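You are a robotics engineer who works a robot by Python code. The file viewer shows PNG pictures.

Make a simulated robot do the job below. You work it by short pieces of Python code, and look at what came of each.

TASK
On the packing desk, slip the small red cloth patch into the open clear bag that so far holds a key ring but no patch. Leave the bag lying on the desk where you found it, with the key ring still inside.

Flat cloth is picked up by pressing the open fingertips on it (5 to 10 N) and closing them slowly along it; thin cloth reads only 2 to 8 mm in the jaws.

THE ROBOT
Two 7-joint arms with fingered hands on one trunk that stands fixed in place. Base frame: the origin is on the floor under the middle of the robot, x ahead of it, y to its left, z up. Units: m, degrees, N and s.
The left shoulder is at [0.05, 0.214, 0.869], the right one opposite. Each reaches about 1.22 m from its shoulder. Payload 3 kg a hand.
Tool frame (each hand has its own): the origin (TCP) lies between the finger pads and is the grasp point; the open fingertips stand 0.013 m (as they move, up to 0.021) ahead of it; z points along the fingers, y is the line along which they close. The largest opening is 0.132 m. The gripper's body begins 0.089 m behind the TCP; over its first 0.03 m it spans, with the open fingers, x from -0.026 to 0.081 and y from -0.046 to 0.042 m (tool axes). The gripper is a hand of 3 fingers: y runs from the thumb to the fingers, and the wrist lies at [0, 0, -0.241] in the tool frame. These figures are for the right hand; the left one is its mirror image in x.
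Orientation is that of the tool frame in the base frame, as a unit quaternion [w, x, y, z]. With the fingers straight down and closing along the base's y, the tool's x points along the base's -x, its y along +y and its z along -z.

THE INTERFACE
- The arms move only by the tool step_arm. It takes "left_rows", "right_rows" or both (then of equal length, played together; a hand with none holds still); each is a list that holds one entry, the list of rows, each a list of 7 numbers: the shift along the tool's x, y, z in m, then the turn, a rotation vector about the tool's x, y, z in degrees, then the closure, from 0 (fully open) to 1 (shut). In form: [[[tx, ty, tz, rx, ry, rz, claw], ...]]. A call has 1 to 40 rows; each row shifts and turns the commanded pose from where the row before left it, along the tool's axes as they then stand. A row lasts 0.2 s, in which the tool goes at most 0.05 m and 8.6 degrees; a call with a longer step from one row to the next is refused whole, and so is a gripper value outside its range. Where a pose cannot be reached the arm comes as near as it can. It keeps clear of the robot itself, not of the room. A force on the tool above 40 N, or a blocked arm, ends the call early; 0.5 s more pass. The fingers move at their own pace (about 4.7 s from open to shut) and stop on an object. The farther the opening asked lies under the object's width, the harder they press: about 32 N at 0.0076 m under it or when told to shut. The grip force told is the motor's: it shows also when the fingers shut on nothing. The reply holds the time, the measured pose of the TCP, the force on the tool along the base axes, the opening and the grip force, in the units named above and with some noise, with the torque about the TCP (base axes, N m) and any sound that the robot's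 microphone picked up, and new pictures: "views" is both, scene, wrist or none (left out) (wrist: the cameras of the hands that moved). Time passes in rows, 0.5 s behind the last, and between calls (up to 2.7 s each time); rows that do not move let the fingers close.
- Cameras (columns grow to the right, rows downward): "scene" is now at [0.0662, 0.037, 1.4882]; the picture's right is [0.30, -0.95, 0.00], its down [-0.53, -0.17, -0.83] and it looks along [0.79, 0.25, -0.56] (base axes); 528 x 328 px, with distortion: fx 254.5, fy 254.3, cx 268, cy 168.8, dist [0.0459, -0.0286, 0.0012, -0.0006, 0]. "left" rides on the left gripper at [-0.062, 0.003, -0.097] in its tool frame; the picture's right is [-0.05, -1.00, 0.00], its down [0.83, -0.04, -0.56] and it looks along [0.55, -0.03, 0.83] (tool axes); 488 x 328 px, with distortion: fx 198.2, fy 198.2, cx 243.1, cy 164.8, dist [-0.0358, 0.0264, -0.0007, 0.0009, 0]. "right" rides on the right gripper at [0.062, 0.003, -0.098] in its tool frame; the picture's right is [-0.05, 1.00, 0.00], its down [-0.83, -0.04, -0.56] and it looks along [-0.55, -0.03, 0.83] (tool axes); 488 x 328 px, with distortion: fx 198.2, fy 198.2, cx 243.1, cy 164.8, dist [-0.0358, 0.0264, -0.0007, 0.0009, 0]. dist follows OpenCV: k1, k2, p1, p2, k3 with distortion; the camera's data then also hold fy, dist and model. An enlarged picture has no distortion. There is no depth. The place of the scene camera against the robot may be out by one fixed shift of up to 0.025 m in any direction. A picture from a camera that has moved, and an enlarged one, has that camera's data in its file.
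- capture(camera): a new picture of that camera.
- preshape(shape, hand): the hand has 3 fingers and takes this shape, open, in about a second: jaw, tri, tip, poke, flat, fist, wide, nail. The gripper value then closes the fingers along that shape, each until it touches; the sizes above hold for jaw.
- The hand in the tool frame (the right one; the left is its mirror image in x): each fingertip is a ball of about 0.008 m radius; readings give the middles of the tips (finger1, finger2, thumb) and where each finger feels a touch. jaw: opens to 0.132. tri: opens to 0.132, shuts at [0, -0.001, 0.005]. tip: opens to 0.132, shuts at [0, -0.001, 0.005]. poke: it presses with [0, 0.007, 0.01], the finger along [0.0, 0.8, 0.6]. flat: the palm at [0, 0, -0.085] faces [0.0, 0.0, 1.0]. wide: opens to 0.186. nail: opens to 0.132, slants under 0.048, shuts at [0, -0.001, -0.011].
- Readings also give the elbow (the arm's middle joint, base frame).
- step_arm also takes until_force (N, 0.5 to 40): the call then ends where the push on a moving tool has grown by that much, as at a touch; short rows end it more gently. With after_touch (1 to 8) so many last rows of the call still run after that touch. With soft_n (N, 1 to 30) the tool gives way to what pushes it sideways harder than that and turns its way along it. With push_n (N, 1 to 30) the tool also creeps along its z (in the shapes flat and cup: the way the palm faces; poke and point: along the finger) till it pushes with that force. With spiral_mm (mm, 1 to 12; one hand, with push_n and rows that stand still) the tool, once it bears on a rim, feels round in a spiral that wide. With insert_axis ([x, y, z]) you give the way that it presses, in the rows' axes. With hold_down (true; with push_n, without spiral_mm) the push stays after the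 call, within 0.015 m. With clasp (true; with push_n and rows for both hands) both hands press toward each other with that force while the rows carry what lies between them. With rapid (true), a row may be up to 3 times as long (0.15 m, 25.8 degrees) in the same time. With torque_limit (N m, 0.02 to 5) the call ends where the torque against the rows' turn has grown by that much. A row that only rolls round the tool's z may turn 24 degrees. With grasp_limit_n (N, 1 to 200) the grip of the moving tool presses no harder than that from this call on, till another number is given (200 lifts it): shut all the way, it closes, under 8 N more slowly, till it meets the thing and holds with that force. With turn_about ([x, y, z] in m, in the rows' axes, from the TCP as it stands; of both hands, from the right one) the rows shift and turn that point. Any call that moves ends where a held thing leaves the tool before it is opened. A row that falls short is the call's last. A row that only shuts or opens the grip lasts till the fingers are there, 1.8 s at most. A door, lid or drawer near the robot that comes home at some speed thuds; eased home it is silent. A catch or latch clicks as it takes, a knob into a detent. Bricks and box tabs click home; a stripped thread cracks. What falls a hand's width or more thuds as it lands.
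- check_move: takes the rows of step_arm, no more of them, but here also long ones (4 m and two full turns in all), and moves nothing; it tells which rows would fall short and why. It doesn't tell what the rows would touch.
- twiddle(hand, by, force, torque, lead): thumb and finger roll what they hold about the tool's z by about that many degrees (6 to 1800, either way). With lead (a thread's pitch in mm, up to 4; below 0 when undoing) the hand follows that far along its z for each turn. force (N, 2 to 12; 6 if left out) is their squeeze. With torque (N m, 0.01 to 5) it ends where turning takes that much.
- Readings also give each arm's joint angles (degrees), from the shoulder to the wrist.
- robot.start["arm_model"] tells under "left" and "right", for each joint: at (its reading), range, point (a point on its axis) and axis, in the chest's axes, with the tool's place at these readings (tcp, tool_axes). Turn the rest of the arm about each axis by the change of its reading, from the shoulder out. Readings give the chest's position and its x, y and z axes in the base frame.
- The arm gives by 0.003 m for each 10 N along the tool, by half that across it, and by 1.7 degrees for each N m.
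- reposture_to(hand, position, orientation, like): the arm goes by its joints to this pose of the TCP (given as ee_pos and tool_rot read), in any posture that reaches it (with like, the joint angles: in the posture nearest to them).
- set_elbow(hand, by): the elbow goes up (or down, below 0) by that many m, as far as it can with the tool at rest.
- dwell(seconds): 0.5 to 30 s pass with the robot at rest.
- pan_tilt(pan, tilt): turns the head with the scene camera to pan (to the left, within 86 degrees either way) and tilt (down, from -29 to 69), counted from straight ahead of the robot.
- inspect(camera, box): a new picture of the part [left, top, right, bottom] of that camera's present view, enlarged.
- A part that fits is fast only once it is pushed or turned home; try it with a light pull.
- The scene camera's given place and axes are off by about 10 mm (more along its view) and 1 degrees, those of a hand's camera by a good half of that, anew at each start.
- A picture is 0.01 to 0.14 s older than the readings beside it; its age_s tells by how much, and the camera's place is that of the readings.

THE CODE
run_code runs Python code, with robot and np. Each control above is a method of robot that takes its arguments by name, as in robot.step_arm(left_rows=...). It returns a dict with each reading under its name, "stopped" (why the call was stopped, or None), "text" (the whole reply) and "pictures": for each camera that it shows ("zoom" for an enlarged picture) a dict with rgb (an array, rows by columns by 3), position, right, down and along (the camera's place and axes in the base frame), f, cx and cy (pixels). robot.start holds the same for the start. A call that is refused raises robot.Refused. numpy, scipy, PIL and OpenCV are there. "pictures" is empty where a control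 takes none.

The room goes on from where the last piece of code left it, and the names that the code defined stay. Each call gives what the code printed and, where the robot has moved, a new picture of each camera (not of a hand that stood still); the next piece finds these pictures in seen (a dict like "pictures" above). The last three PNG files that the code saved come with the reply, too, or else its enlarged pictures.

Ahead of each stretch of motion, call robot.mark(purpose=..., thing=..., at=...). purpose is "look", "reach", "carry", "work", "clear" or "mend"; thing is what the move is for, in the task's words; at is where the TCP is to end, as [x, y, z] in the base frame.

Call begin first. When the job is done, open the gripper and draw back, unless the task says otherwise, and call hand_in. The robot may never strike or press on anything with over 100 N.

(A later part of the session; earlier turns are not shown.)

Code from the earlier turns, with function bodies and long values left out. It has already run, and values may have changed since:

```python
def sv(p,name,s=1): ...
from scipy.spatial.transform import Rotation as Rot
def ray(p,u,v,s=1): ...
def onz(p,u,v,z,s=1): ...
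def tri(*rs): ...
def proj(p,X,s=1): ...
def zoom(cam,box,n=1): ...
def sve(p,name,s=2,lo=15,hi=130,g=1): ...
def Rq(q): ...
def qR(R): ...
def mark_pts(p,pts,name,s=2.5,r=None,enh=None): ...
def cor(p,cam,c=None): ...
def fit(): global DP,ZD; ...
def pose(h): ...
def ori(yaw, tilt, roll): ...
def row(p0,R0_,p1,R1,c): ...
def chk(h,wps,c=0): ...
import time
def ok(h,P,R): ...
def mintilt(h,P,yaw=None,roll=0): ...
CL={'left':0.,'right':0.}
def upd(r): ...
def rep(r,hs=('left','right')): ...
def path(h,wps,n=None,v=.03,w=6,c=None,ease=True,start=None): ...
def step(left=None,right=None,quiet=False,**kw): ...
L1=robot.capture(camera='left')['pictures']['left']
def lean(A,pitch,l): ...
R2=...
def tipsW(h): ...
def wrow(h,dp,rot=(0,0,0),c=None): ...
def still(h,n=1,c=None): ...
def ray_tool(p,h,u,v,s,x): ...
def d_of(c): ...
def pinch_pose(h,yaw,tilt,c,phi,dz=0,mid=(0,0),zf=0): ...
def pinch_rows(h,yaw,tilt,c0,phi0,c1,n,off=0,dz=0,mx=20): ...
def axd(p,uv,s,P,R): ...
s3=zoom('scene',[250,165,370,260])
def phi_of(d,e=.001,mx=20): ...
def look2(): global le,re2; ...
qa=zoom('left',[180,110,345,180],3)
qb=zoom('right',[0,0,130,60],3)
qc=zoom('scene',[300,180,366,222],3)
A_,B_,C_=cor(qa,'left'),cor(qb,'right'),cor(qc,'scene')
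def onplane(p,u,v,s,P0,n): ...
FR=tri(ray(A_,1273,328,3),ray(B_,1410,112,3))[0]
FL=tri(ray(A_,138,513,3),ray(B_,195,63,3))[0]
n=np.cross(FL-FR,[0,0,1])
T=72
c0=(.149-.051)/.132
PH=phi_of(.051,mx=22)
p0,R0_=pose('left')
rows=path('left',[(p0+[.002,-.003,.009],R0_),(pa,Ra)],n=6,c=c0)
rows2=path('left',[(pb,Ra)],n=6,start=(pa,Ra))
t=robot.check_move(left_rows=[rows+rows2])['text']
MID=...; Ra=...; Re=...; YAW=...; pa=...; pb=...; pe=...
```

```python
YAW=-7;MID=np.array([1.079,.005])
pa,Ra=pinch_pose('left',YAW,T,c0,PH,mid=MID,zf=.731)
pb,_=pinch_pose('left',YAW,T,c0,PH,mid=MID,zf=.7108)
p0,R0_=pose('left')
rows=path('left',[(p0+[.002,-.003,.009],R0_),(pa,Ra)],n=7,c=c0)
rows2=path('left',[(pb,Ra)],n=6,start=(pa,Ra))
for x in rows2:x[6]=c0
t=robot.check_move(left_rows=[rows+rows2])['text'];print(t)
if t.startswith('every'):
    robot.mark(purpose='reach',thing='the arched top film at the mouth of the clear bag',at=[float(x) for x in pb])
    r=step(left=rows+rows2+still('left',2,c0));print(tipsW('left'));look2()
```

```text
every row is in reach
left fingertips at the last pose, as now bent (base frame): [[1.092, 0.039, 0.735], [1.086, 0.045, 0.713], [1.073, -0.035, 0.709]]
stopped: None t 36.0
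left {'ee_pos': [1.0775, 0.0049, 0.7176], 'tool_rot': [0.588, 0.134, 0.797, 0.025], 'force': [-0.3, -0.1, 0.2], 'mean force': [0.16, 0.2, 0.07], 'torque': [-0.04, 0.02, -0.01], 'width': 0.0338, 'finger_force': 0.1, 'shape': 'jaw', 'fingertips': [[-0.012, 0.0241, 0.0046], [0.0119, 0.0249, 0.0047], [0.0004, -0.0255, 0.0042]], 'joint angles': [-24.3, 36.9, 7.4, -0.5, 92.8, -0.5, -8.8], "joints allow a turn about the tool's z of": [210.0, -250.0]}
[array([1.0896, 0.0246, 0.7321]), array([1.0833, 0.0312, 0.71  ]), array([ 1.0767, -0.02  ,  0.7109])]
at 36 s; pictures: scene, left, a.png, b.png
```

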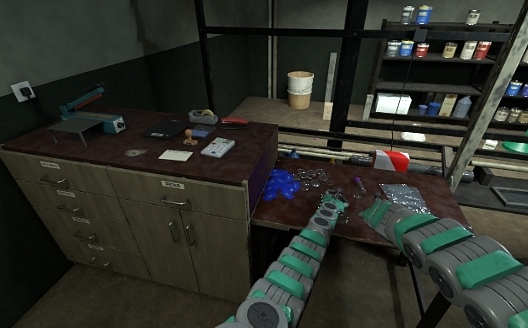

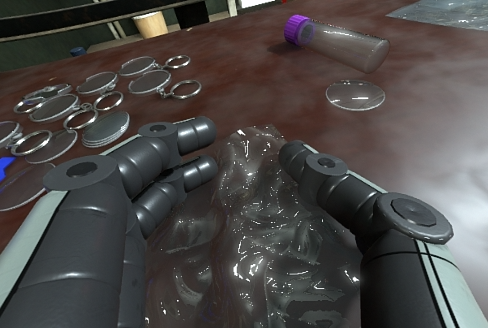

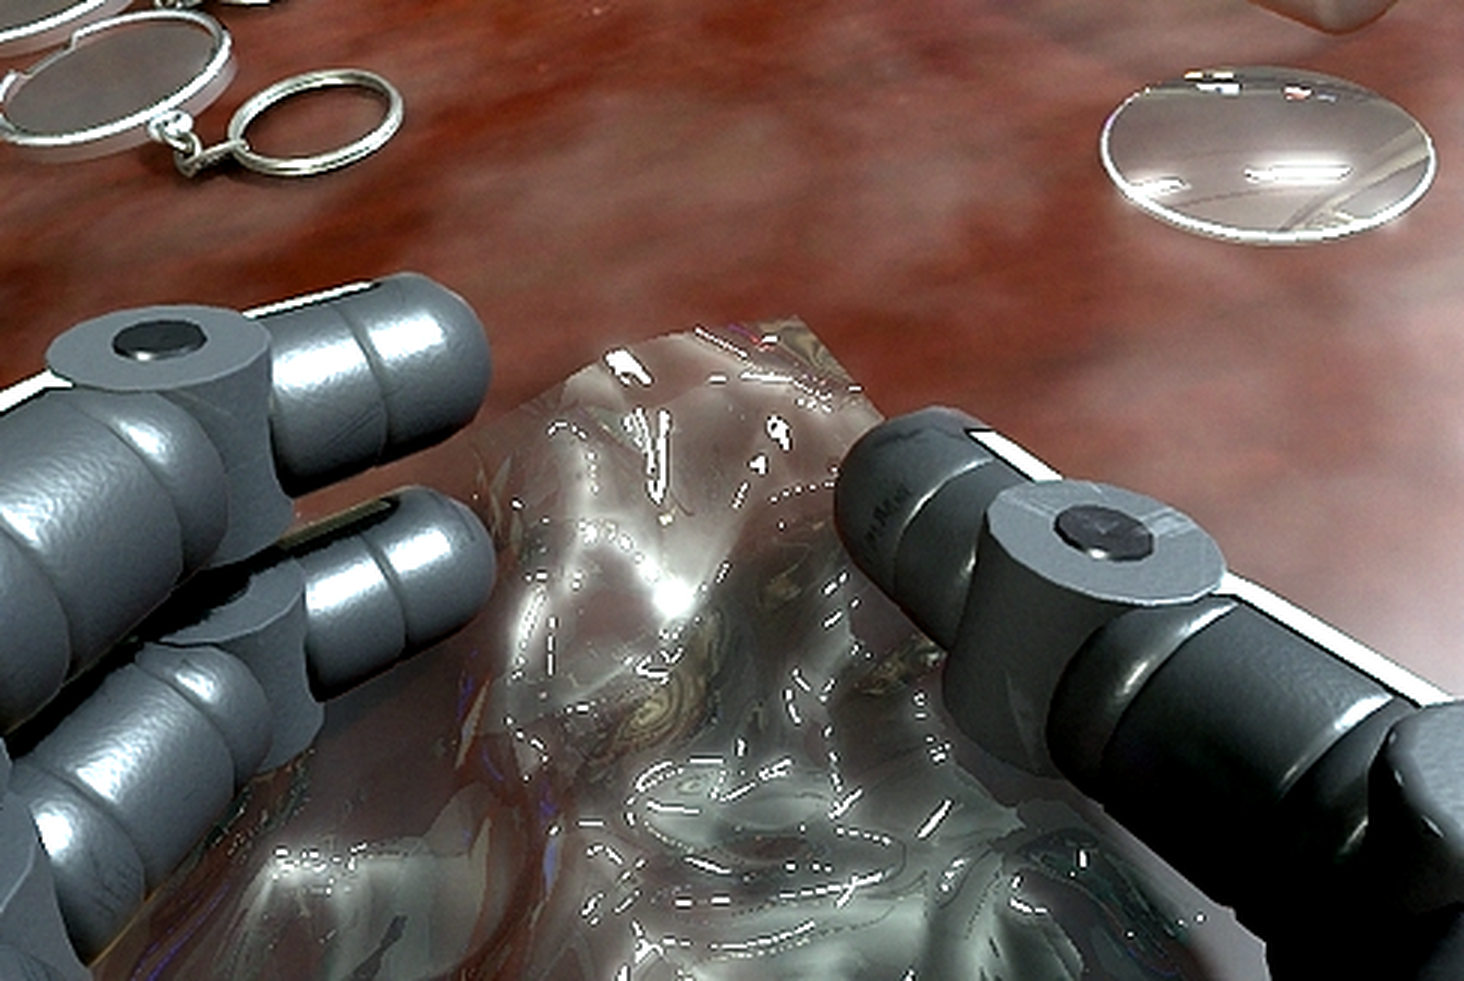

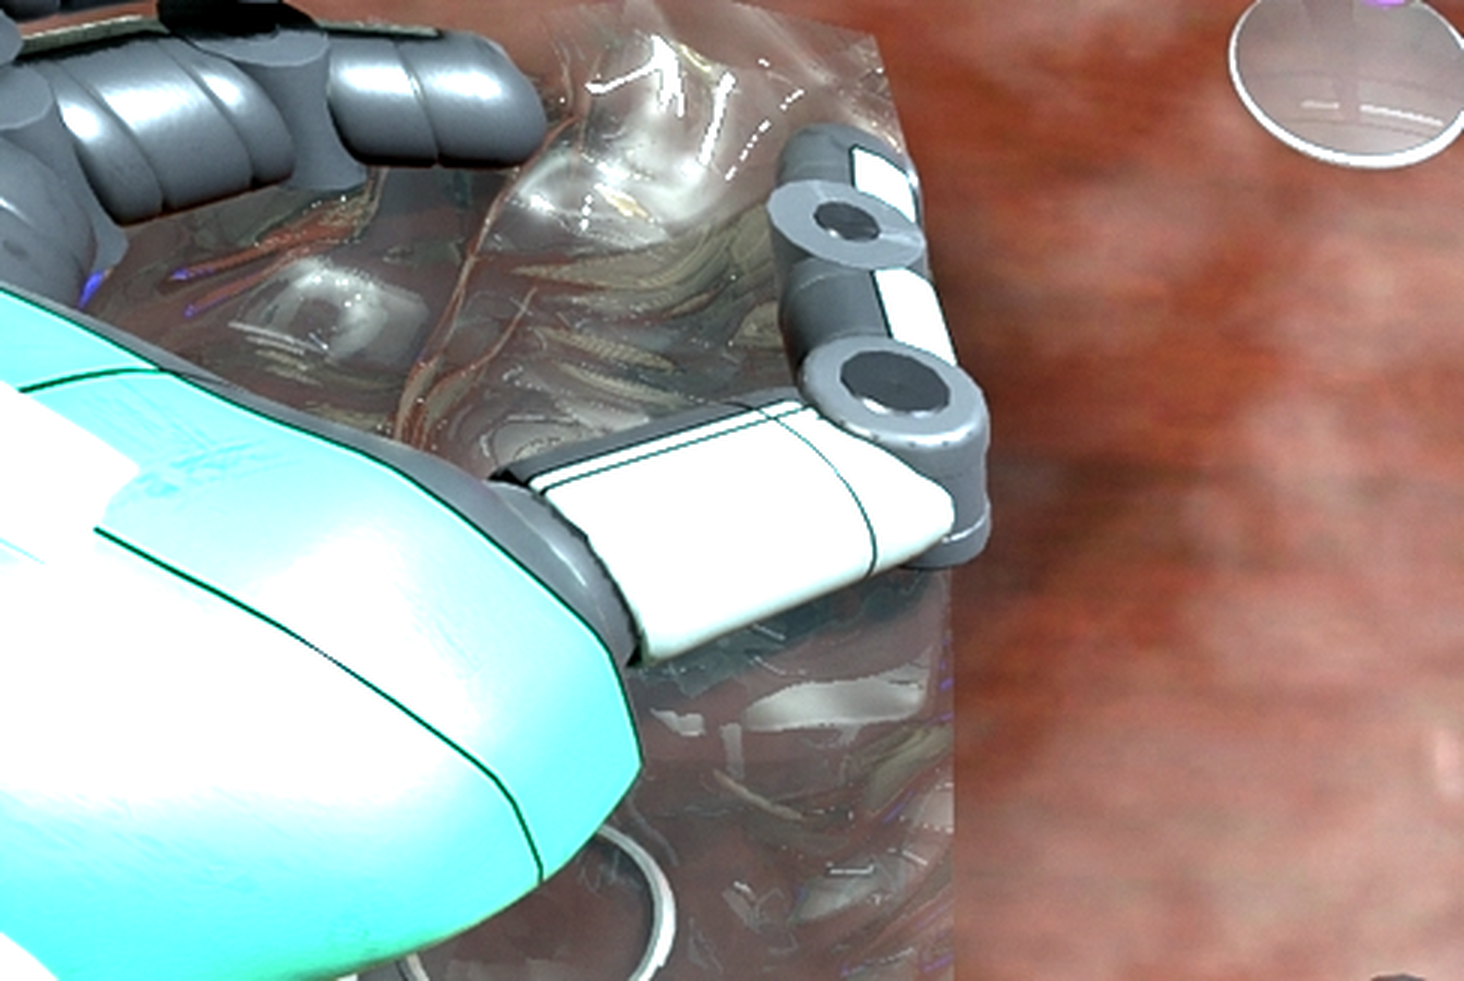

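```python
E=np.array([np.sin(np.radians(YAW)),-np.cos(np.radians(YAW))])
def tp(c,ph,dz=0):
    L=np.hypot(d_of(c),.012)
    return pinch_pose('left',YAW,T,c,ph,dz,mid=-E*L/2)
def trows(c0,ph0,c1,n,dz=0,mx=22):
    p,R=tp(c0,ph0);rows=[]
    for i in range(1,n+1):
        c=c0+(c1-c0)*i/n;ph=phi_of(d_of(c),mx=mx);p1,R1=tp(c,ph,dz*i/n);rows.append(row(p,R,p1,R1,c));p,R=p1,R1
    return rows,ph
c1=c0+.11
rows,PH=trows(c0,PH,c1,4)
robot.mark(purpose='work',thing='pinch up the top film of the clear bag',at=[1.076,-.011,.718])
r=step(left=rows+still('left',2,c1));print(tipsW('left'))
qa=zoom('left',[180,105,320,200],2);sve(qa,'a.png',3,25,120)
re2=zoom('right',[0,0,150,100],2);sve(re2,'b.png',3,10,110)
```

```text
stopped: stopped in row 5 (left hand): the held thing left the tool; the commanded pose is now the measured one t 37.2
left {'ee_pos': [1.0755, -0.0031, 0.7181], 'tool_rot': [0.585, 0.168, 0.792, 0.047], 'force': [-1.3, 0.3, -0.4], 'torque': [-0.01, -0.01, 0.02], 'width': 0.017, 'finger_force': 0.1, 'shape': 'jaw', 'fingertips': [[-0.0124, 0.0157, 0.0057], [0.0124, 0.0153, 0.0039], [-0.0001, -0.0174, 0.0038]], 'joint angles': [-23.7, 36.8, 6.7, -0.4, 90.2, -0.7, -11.2], "joints allow a turn about the tool's z of": [200.0, -250.0]}
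[array([1.0874, 0.007 , 0.7319]), array([1.0792, 0.0148, 0.7097]), array([ 1.0754, -0.0199,  0.7123])]
at 37 s; pictures: scene, left, a.png, b.png
```

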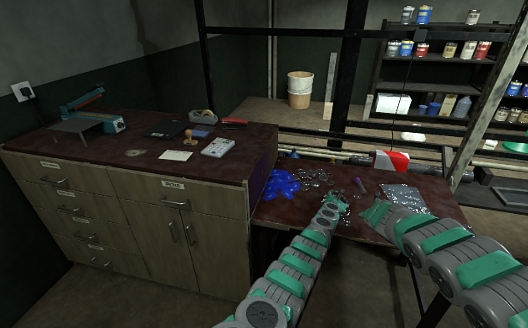

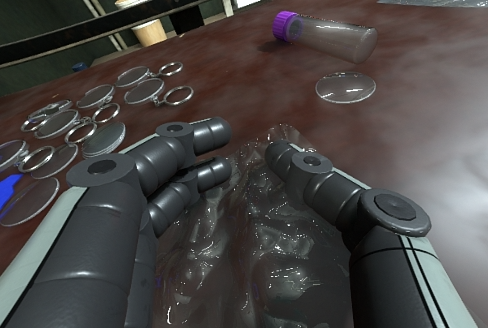

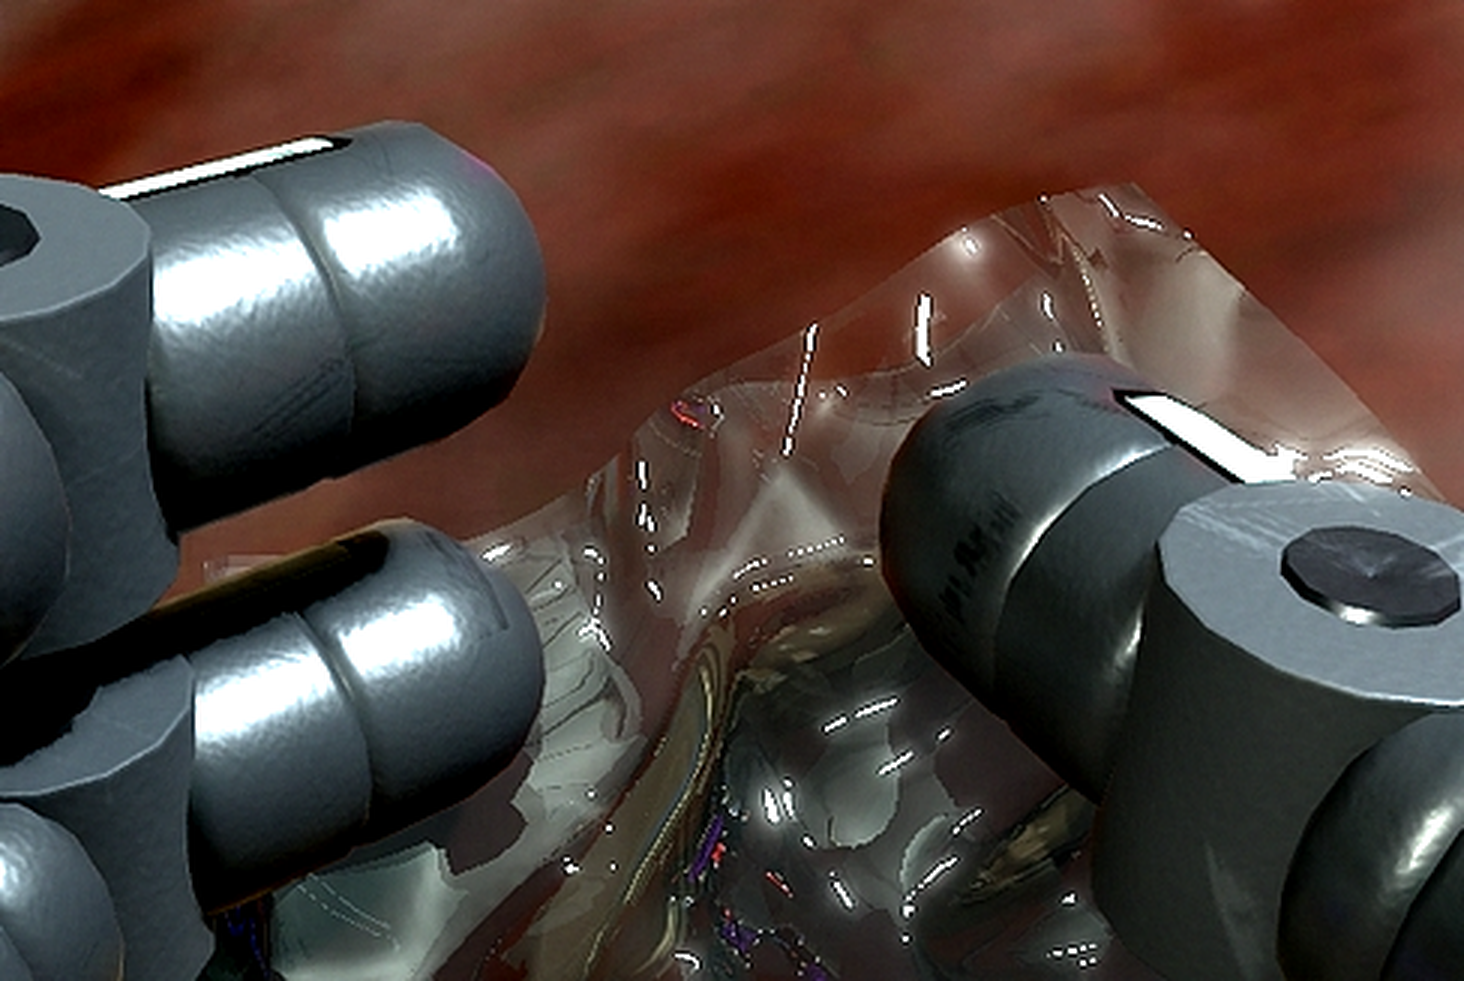

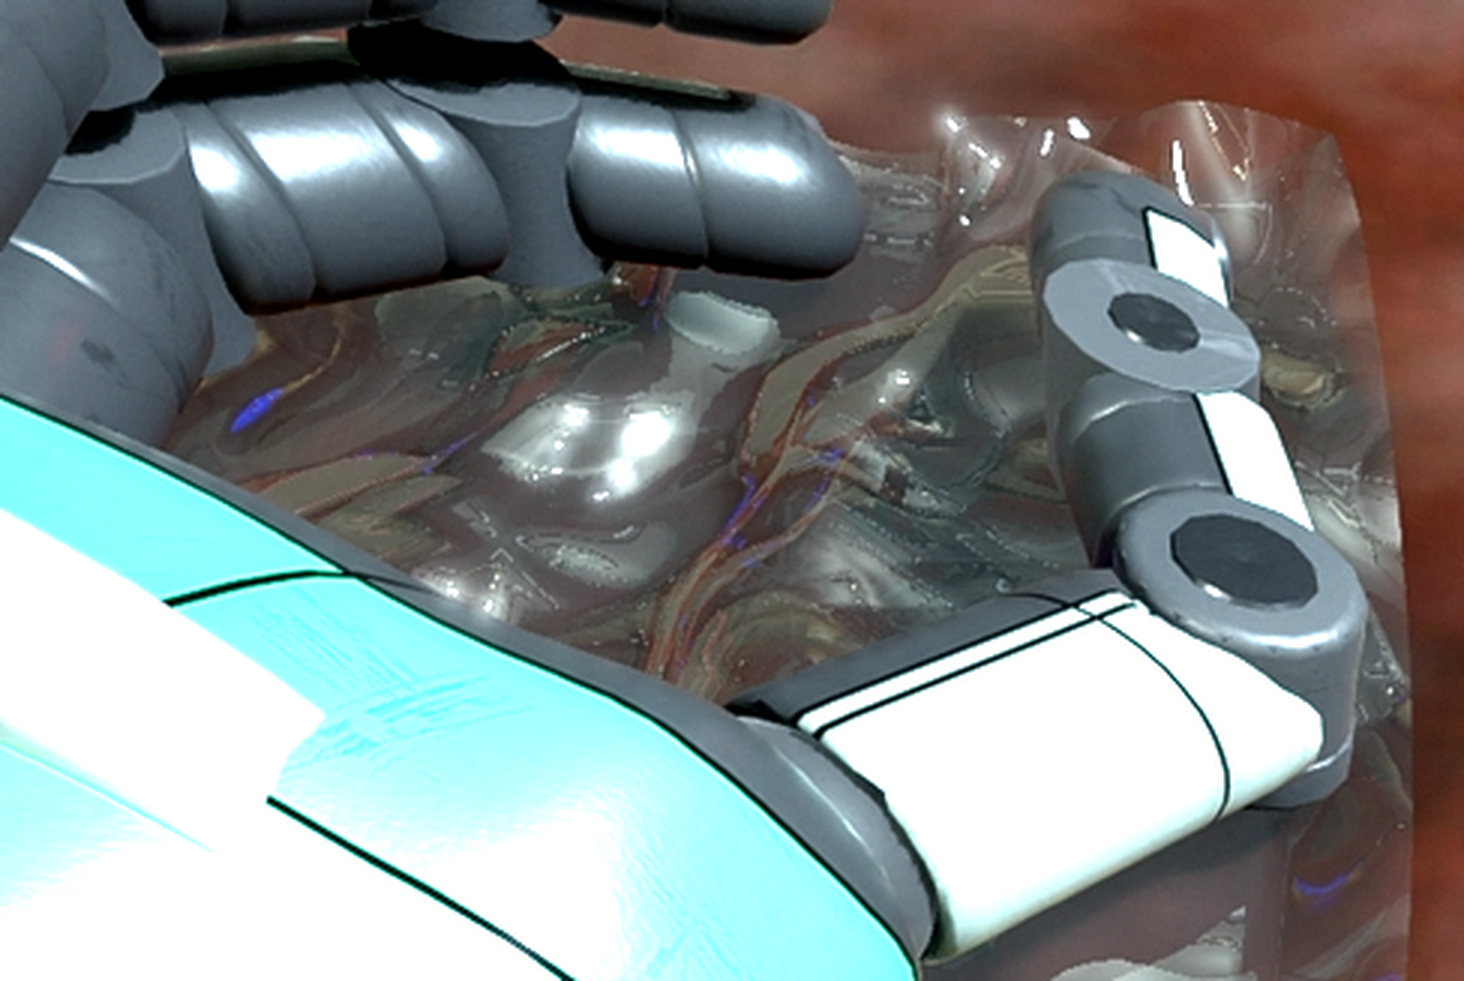

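```python
robot.mark(purpose='work',thing='slide the top film of the clear bag back from the bottom film',at=[1.061,-.003,.718])
r=step(left=[wrow('left',[-.003,0,0])]*5+still('left',1));print(tipsW('left'))
qa=zoom('left',[150,90,350,210],2);sve(qa,'a.png',3,25,120)
re2=zoom('right',[0,0,150,100],2);sve(re2,'b.png',3,10,110)
```

```text
stopped: None t 38.7
left {'ee_pos': [1.0599, -0.002, 0.7163], 'tool_rot': [0.586, 0.167, 0.792, 0.045], 'force': [0.2, -0.9, 0.4], 'torque': [-0.03, 0.0, 0.04], 'width': 0.0186, 'finger_force': 0.1, 'shape': 'jaw', 'fingertips': [[-0.0119, 0.0166, 0.0057], [0.0116, 0.0172, 0.0055], [-0.0003, -0.019, 0.0037]], 'joint angles': [-36.2, 37.4, 14.9, -0.4, 92.4, 0.8, -8.3], "joints allow a turn about the tool's z of": [180.0, -250.0]}
[array([1.0719, 0.0091, 0.7298]), array([1.0657, 0.0172, 0.7086]), array([ 1.0594, -0.0204,  0.7104])]
at 39 s; pictures: scene, left, a.png, b.png
```

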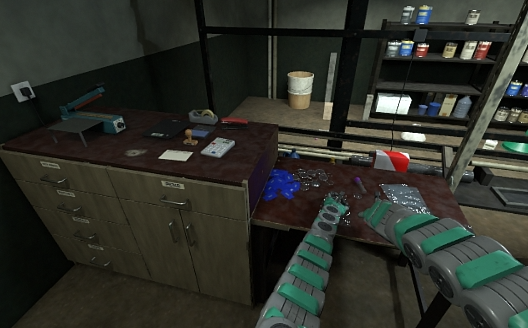

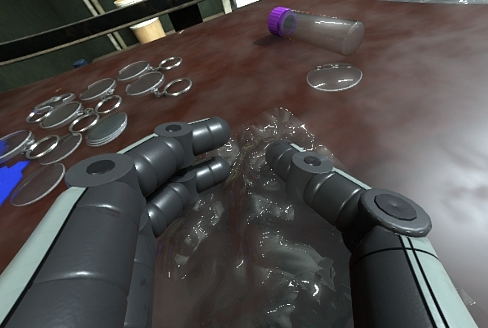

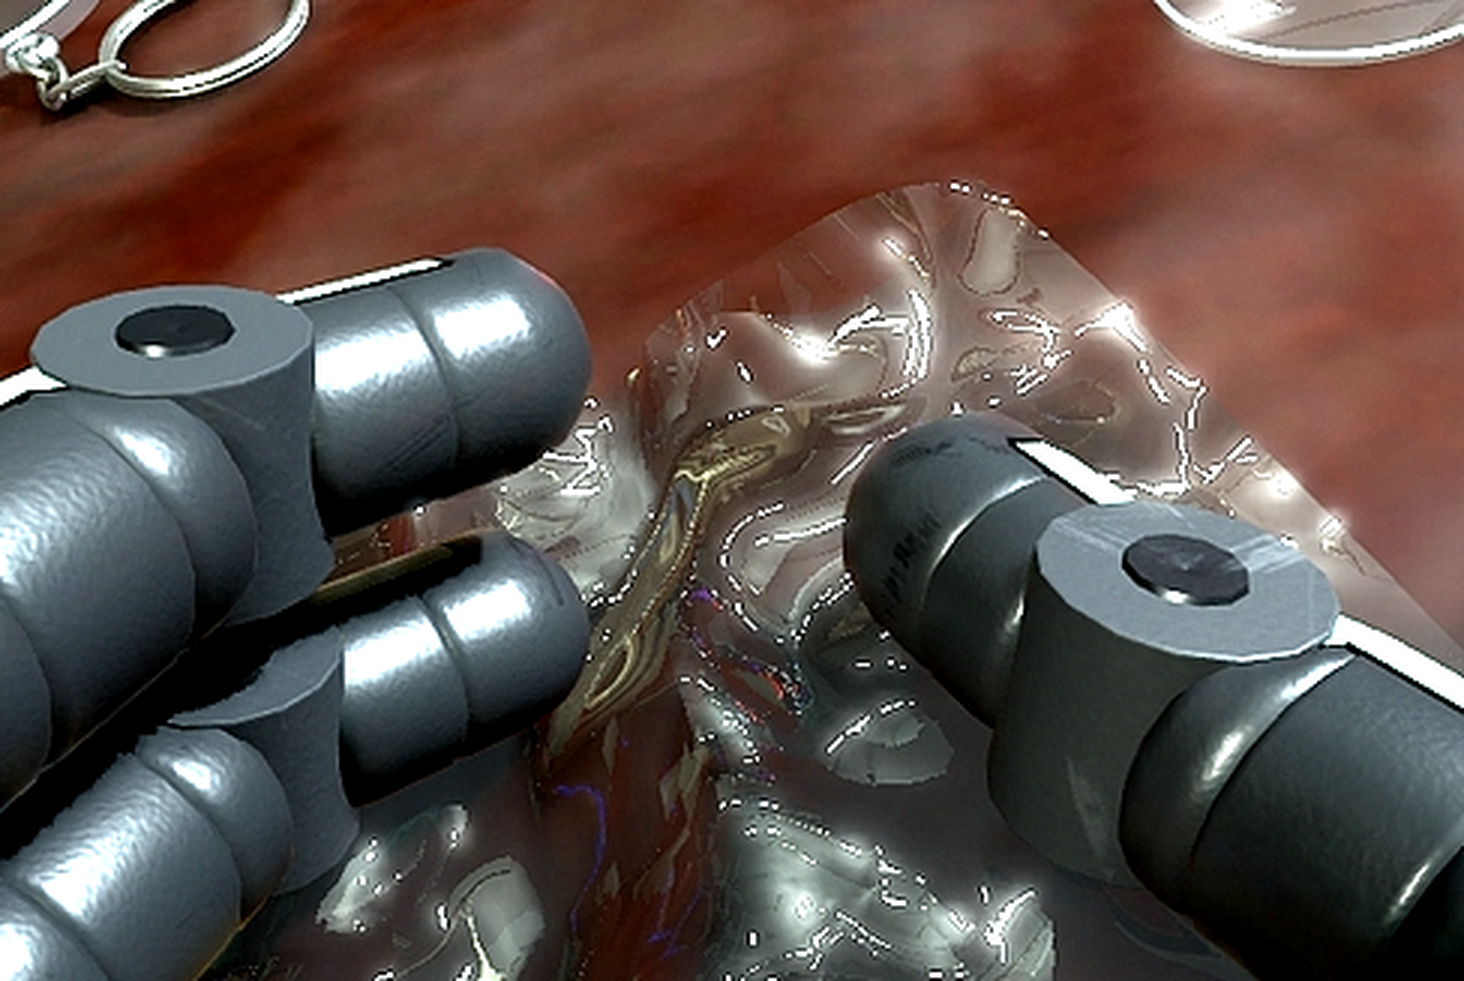

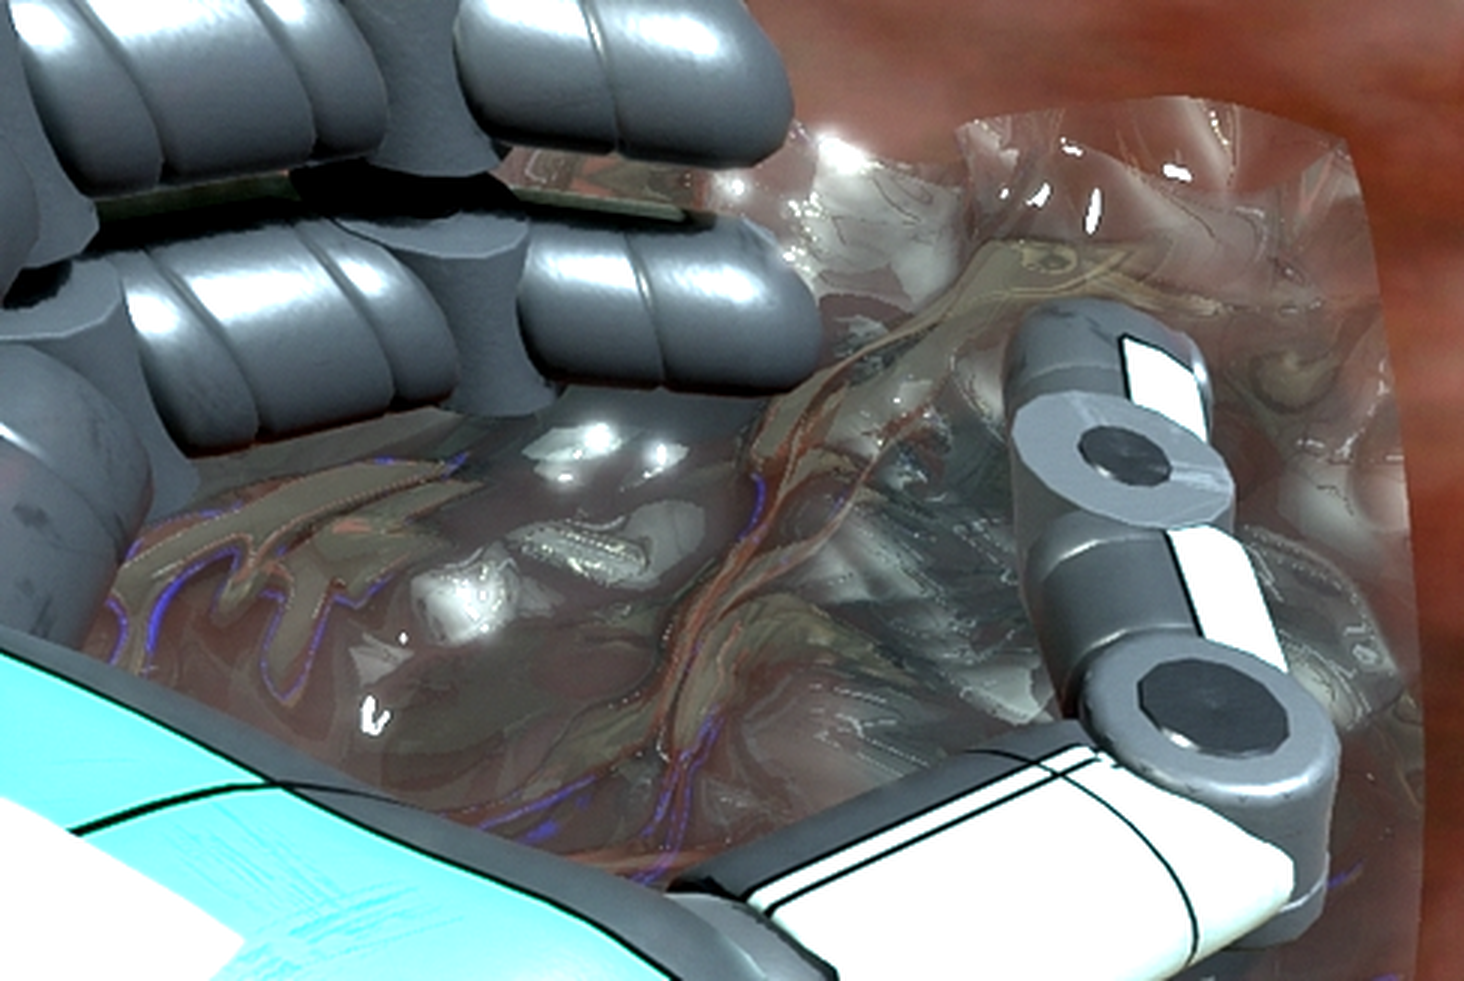

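```python
r=step(left=[wrow('left',[0,0,-.001])]*3+still('left',2));print(tipsW('left'))
if r['left_mean force'][2]<2.5:
    r=step(left=[wrow('left',[0,0,-.001])]+still('left',2));print(tipsW('left'))
r=step(left=[wrow('left',[-.002,0,0])]*6+still('left',2));print(tipsW('left'))
qa=zoom('left',[150,90,350,210],2);sve(qa,'a.png',3,25,120)
re2=zoom('right',[0,0,150,100],2);sve(re2,'b.png',3,10,110)
R4=robot.capture(camera='right')['pictures']['right']
A=np.hstack([R2['rgb'][:220,:160],R4['rgb'][:220,:160]]);sve({'rgb':A},'c.png',4.5,10,120)
```

```text
stopped: None t 39.7
left {'ee_pos': [1.0606, -0.0029, 0.7158], 'tool_rot': [0.586, 0.166, 0.792, 0.047], 'force': [0.6, 0.6, 2.2], 'mean force': [0.26, -0.06, 1.91], 'torque': [0.0, -0.03, -0.03], 'width': 0.0187, 'finger_force': 0.1, 'shape': 'jaw', 'fingertips': [[-0.0119, 0.0166, 0.0057], [0.0121, 0.0178, 0.0048], [-0.0002, -0.0175, 0.0036]], 'joint angles': [-35.8, 37.5, 14.6, -0.4, 92.4, 0.7, -8.3], "joints allow a turn about the tool's z of": [170.0, -250.0]}
[array([1.0725, 0.0082, 0.7294]), array([1.0657, 0.0171, 0.7081]), array([ 1.0604, -0.0199,  0.7102])]
stopped: None t 40.4
left {'ee_pos': [1.0606, -0.003, 0.7158], 'tool_rot': [0.586, 0.166, 0.792, 0.047], 'force': [-0.7, 0.2, 3.1], 'mean force': [0.01, -0.13, 3.35], 'torque': [0.0, 0.01, 0.01], 'width': 0.0184, 'finger_force': 0.0, 'shape': 'jaw', 'fingertips': [[-0.0119, 0.0166, 0.0057], [0.0116, 0.0182, 0.0046], [-0.0006, -0.0189, 0.004]], 'joint angles': [-35.9, 37.5, 14.6, -0.5, 92.4, 0.7, -8.3], "joints allow a turn about the tool's z of": [170.0, -250.0]}
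[array([1.0725, 0.0081, 0.7294]), array([1.0657, 0.0173, 0.7087]), array([ 1.0606, -0.0214,  0.71  ])]
stopped: None t 42.1
left {'ee_pos': [1.0499, -0.0028, 0.7153], 'tool_rot': [0.587, 0.166, 0.791, 0.047], 'force': [1.0, 0.4, 5.8], 'mean force': [0.67, 0.22, 4.39], 'torque': [0.0, -0.02, 0.06], 'width': 0.0197, 'finger_force': 0.0, 'shape': 'jaw', 'fingertips': [[-0.0119, 0.0166, 0.0057], [0.0121, 0.0186, 0.0043], [-0.0006, -0.0189, 0.004]], 'touch': [None, None, [0.0084, -0.0209, 0.0072]], 'joint angles': [-41.7, 37.6, 18.2, 0.1, 110.4, 1.4, -24.2], "joints allow a turn about the tool's z of": [150.0, -250.0]}
[array([1.0618, 0.0083, 0.7289]), array([1.0547, 0.018 , 0.7079]), array([ 1.0499, -0.0212,  0.7095])]
at 42 s; pictures: scene, left, a.png, b.png, c.png
```

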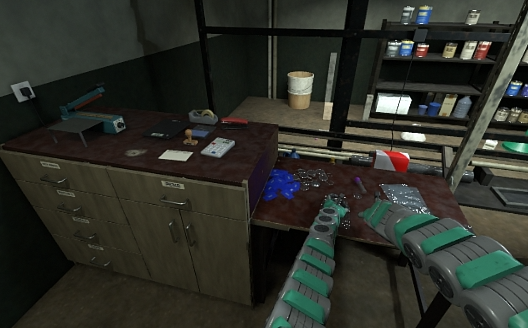

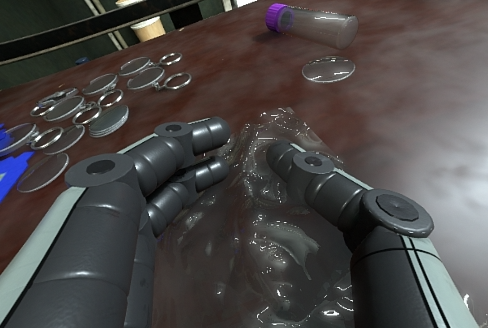

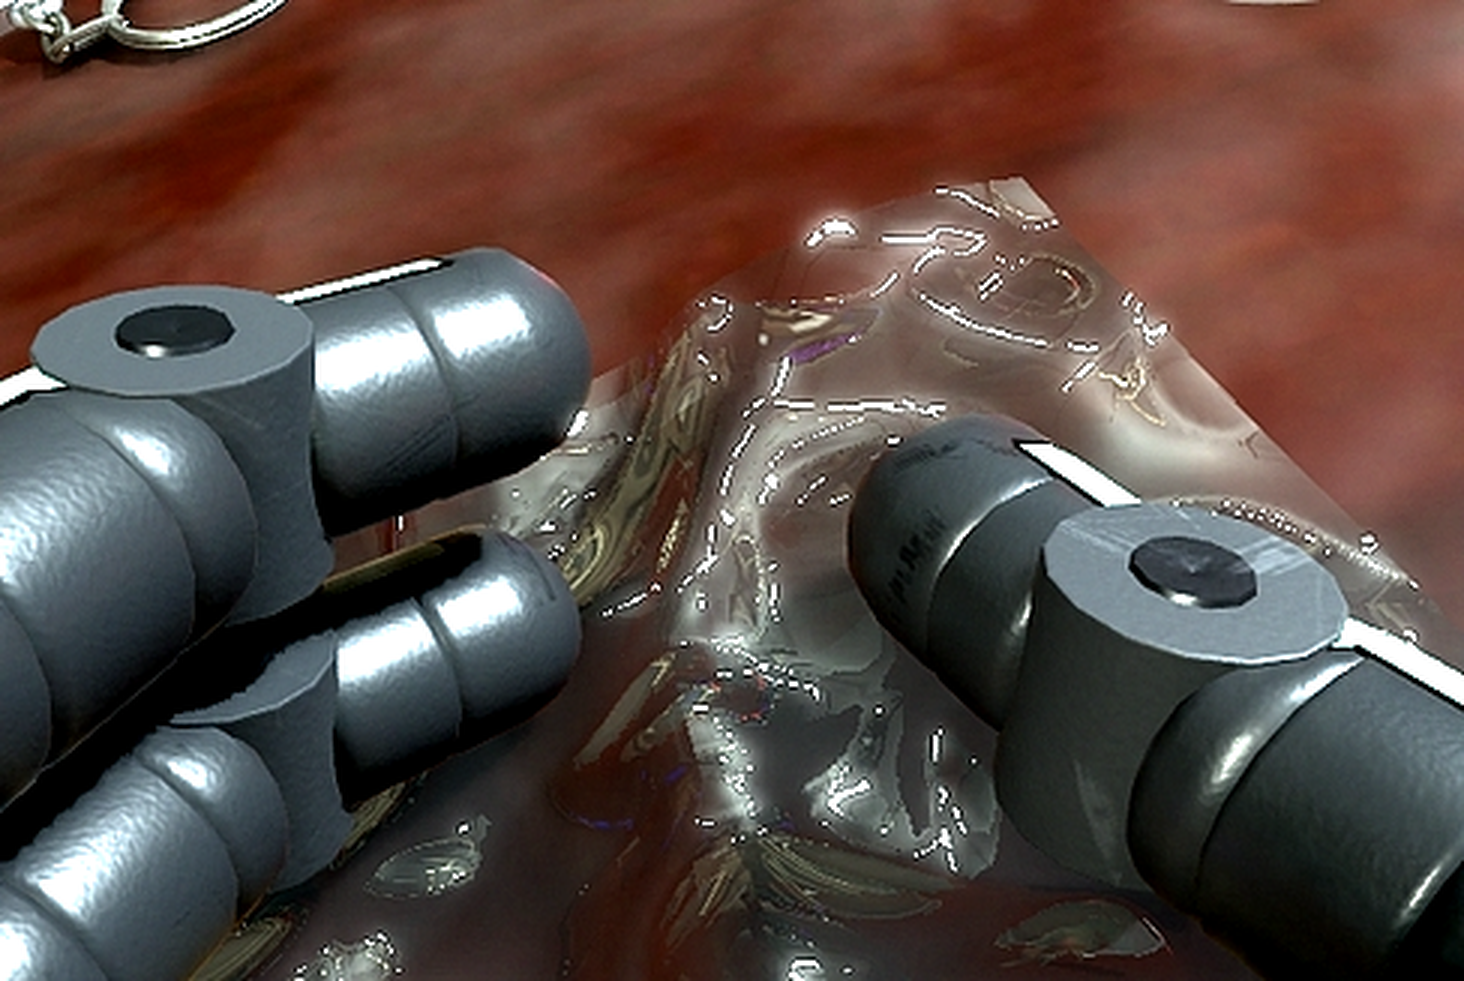

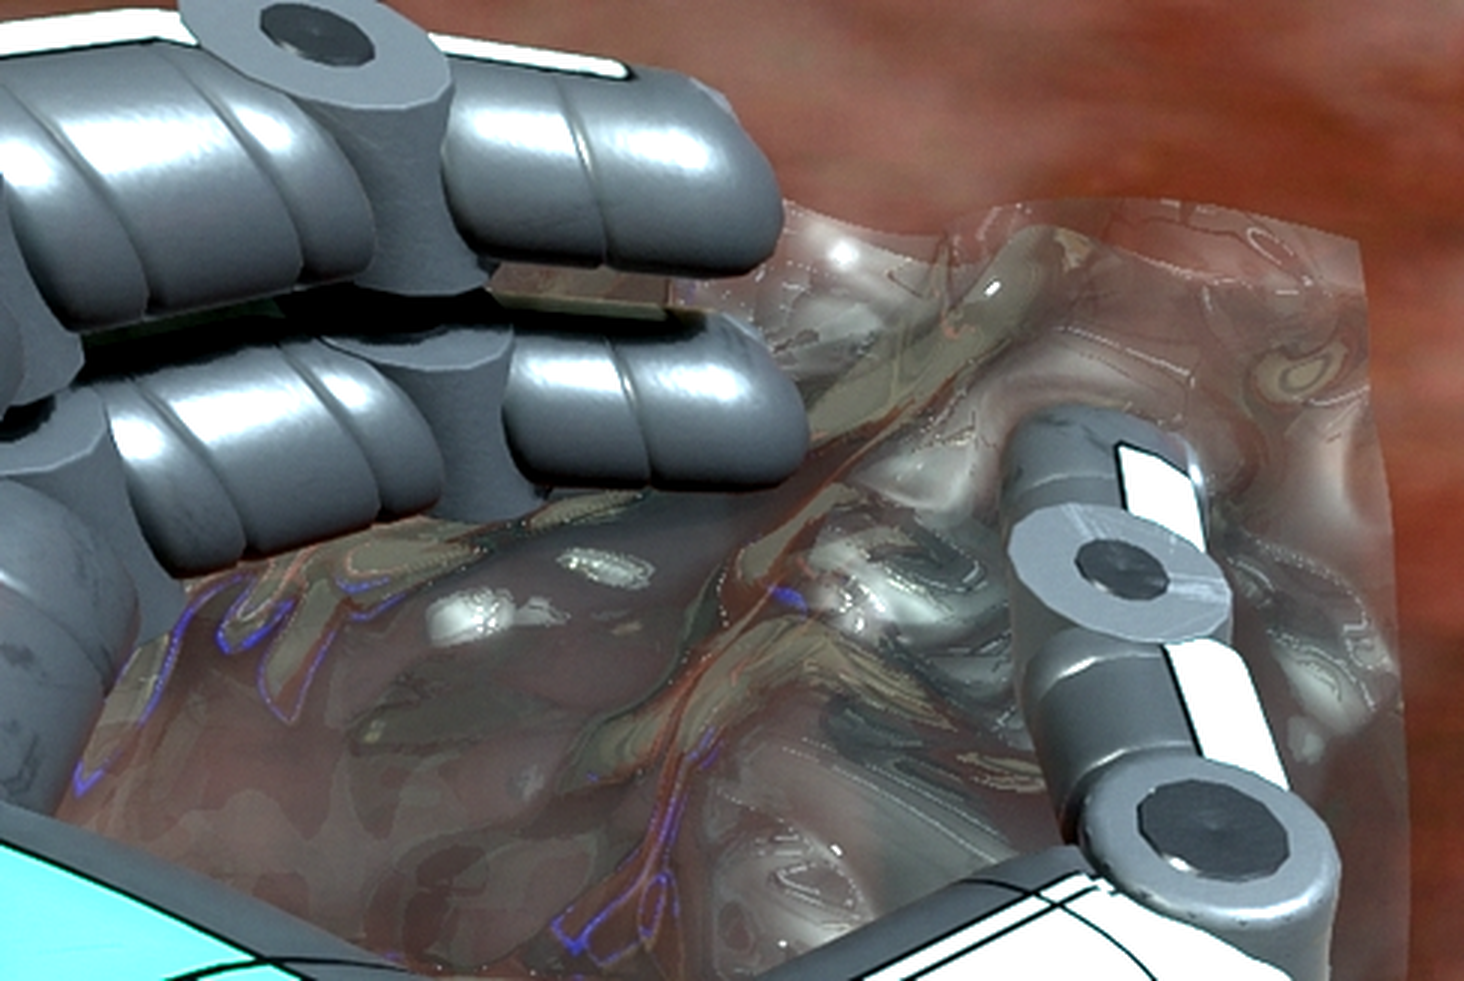

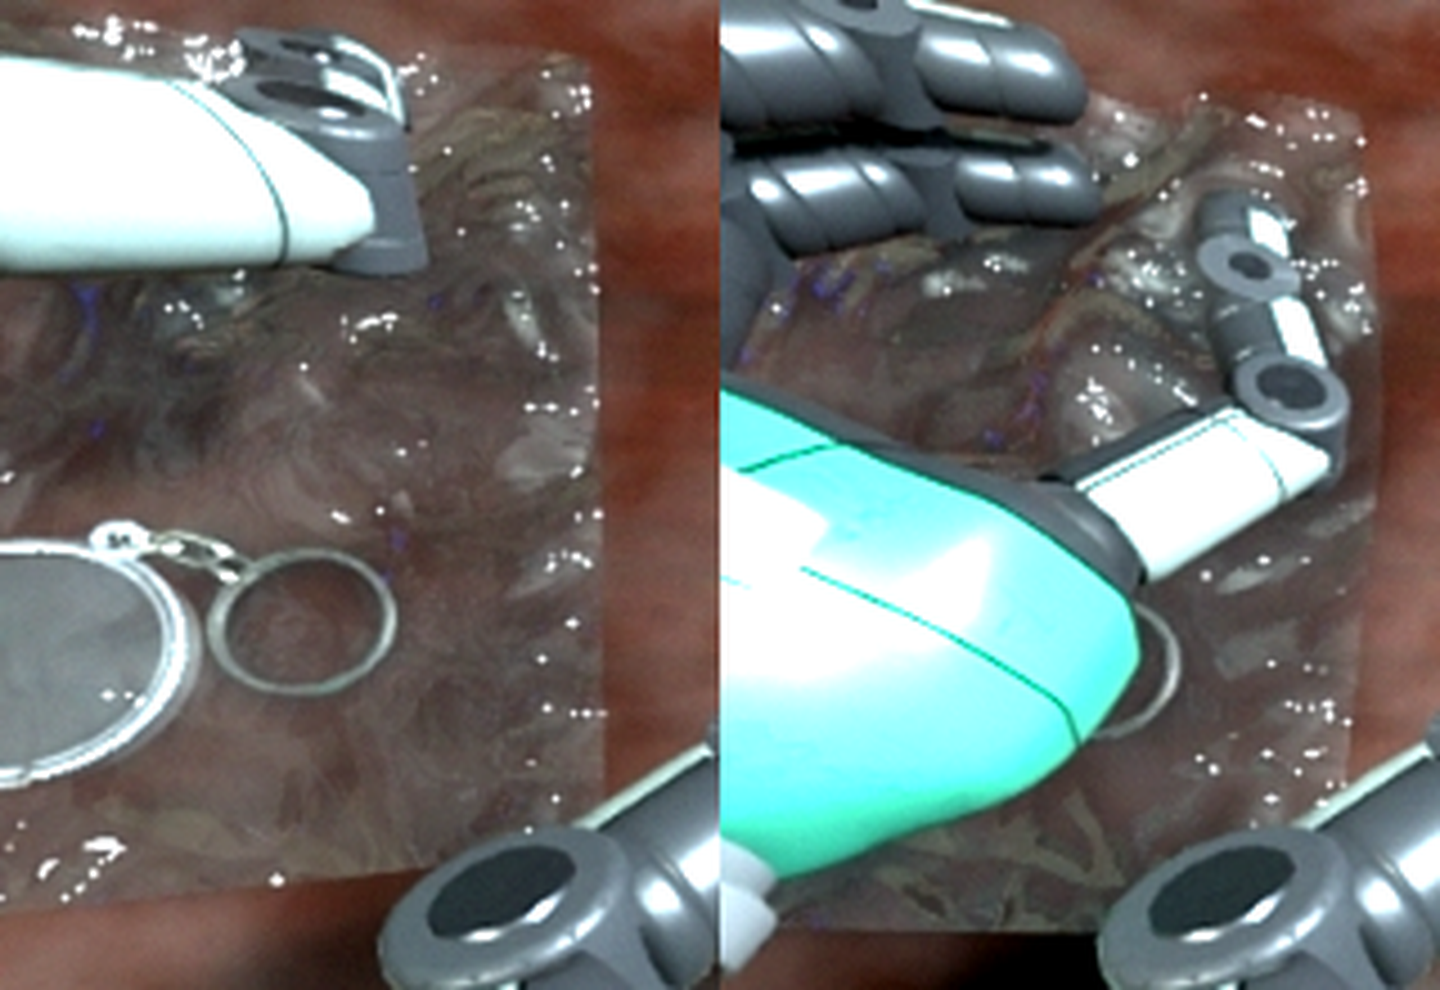

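```python
ZD=.699
R4c=cor(R4,'right')
print('FR',onz(cor(re2,'right'),1360,242,.704,3),'seam',onz(R4c,147.8,100,.704),onz(R4c,140,166.7,.704),'near',onz(R4c,1,207,.702),onz(R4c,84,207.5,.702),'ring',onz(R4c,82,148,.702))
R2c=cor(R2,'right')
print('orig FR',onz(R2c,131,13,.704),'seam',onz(R2c,133.5,100,.704),onz(R2c,134,170,.704),'near',onz(R2c,1,202,.702),onz(R2c,90,194,.702),'ring',onz(R2c,67,138,.702))
L1c=cor(L1,'left')
print('blue',[onz(L1c,*uv,.70,3)[:2] for uv in[(335,292),(300,335),(270,345),(220,338),(128,350),(5,460),(362,183)]])
print('edge',[onz(L1c,*uv,ZD,3)[:2] for uv in[(360,803),(860,692),(1460,568)]])
s3c=cor(s3,'scene');print('cab foot on desk',onz(s3c,150,458,ZD,2.5),onz(s3c,345,5,ZD,2.5))
print('cab top',onplane(s3c,120,132,2.5,onz(s3c,150,458,ZD,2.5),[1,.12,0]))
def swing(K0,K1,dA,n,p0,R0_,lead=1.0):
    w=[]
    for i in range(1,n+1):
        s=i/n;Rz=Rot.from_euler('z',dA*s,degrees=True).as_matrix();K=K0+(K1-K0)*min(1,s*lead)
        w.append((K+Rz@(p0-K0),Rz@R0_))
    return w
p0,R0_=pose('left');K0=np.array([.94,.022,0])
for K1,dA in(([.895,.085,0],-78),([.895,.085,0],-72),([.885,.085,0],-78),([.90,.085,0],-68)):
    w=swing(K0,np.array(K1),dA,12,p0,R0_);print(K1,dA,w[-1][0],chk('left',w,CL['left']).split('\n')[0][:200])
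```

```text
FR [ 1.0923 -0.0395  0.704 ] seam [ 1.0027 -0.0586  0.704 ] [ 0.9354 -0.0618  0.704 ] near [0.8971 0.032  0.702 ] [ 0.8982 -0.023   0.702 ] ring [ 0.9492 -0.0106  0.702 ]
orig FR [ 1.1045 -0.0267  0.704 ] seam [ 1.0008 -0.0459  0.704 ] [ 0.9326 -0.0573  0.704 ] near [0.9016 0.0324 0.702 ] [ 0.9101 -0.0255  0.702 ] ring [0.9577 0.0024 0.702 ]
blue [array([1.0328, 0.1995]), array([1.0147, 0.212 ]), array([1.0116, 0.223 ]), array([1.0169, 0.2418]), array([1.0153, 0.2743]), array([0.9747, 0.3078]), array([1.0857, 0.1904])]
edge [array([0.8432, 0.1855]), array([0.8536, 0.0204]), array([ 0.8649, -0.2093])]
cab foot on desk [0.8362 0.3473 0.699 ] [1.2662 0.3756 0.699 ]
cab top [0.8356 0.3529 0.8999]
[0.895, 0.085, 0] -78 [ 0.8936 -0.0277  0.7153] left hand would fall short: row 10, 11, 12 (row 10: joint 2 at its end (1 is at the shoulder); short by 0.011 m and 4.0 degrees; no clear posture reaches the last pose from here; it does with the tool
[0.895, 0.085, 0] -72 [ 0.9054 -0.0272  0.7153] left hand would fall short: row 11, 12 (row 11: joint 2 at its end (1 is at the shoulder); short by 0.01 m and 4.0 degrees; no clear posture reaches the last pose from here; it does with the tool turn
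[0.885, 0.085, 0] -78 [ 0.8836 -0.0277  0.7153] left hand would fall short: row 11, 12 (row 11: joint 2 at its end (1 is at the shoulder); short by 0.017 m and 7.0 degrees; no clear posture reaches the last pose from here; it does with the tool tur
[0.9, 0.085, 0] -68 [ 0.9182 -0.0262  0.7153] left hand would fall short: row 11, 12 (row 11: joint 2 at its end (1 is at the shoulder); short by 0.004 m and 2.0 degrees; no clear posture reaches the last pose from here; it does with the tool tur
at 42 s; pictures: scene
```

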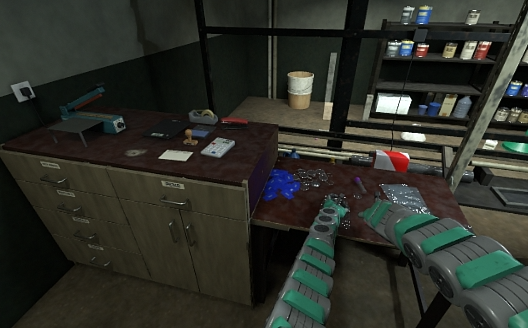

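```python
def maxyaw(h,P,t,roll):
    sg=-1 if h=='left' else 1;lo,hi=20,100
    while hi-lo>3:
        m=(lo+hi)/2
        tx=chk(h,[(np.array(P)+[.01,0,.03],ori(sg*m/2,t,roll)),(P,ori(sg*m,t,roll))])
        if tx.startswith('every') or ('no clear posture' not in tx):lo=m
        else:hi=m
    return lo
t0=time.time()
for x in(.91,.94,.97):
    print('left',x,[maxyaw('left',[x,-.02,.716],t,8) for t in(72,55)],'right',[maxyaw('right',[x,-.04,.735],t,165) for t in(72,55)],round(time.time()-t0))
```

```text
left 0.91 [75.0, 77.5] right [72.5, 75.0] 6
left 0.94 [67.5, 70.0] right [67.5, 70.0] 13
left 0.97 [60.0, 60.0] right [62.5, 60.0] 17
at 42 s; pictures: scene
```

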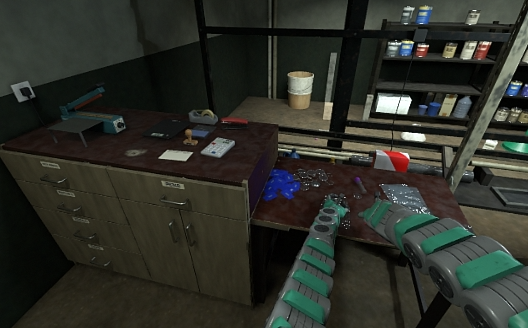

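```python
def rows_from(wps,p,R,c):
    rows=[]
    for p1,R1 in wps:rows.append(row(p,R,p1,R1,c));p,R=np.array(p1),R1
    return rows
p0,R0_=pose('left');K0=np.array([.94,.018,0])
w=swing(K0,np.array([.92,.08,0]),-54,20,p0,R0_)
rows=rows_from(w,p0,R0_,CL['left'])
t=robot.check_move(left_rows=[rows])['text'];print(t,w[-1][0])
def down_axis(h):return [float(x) for x in pose(h)[1].T@np.array([0,0,-1.])]
if t.startswith('every'):
    robot.mark(purpose='work',thing='turn the clear bag so its mouth faces the right hand',at=[float(x) for x in w[-1][0]])
    try:
        r=step(left=rows,push_n=5,insert_axis=down_axis('left'));print(tipsW('left'))
        sve(robot.capture(camera='left')['pictures']['left'],'a.png',3,10,150)
        sve(zoom('right',[0,20,300,280],2),'b.png',3,10,130)
        sv(zoom('scene',[270,170,400,255]),'c.png',2.5)
    except robot.Refused as e:print('refused',e)
```

```text
left hand would fall short: row 20 (row 20: joint 2 at its end (1 is at the shoulder); short by 0.004 m and 2.0 degrees; no clear posture reaches the last pose from here; it does with the tool turned by [13.0, 6.0, 4.0] degrees about the base axes)
left fingertips at the last pose, as now bent (base frame): [[0.983, -0.023, 0.728], [0.986, -0.013, 0.706], [0.952, -0.031, 0.708]] [ 0.9678 -0.0211  0.7153]
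at 42 s; pictures: scene
```

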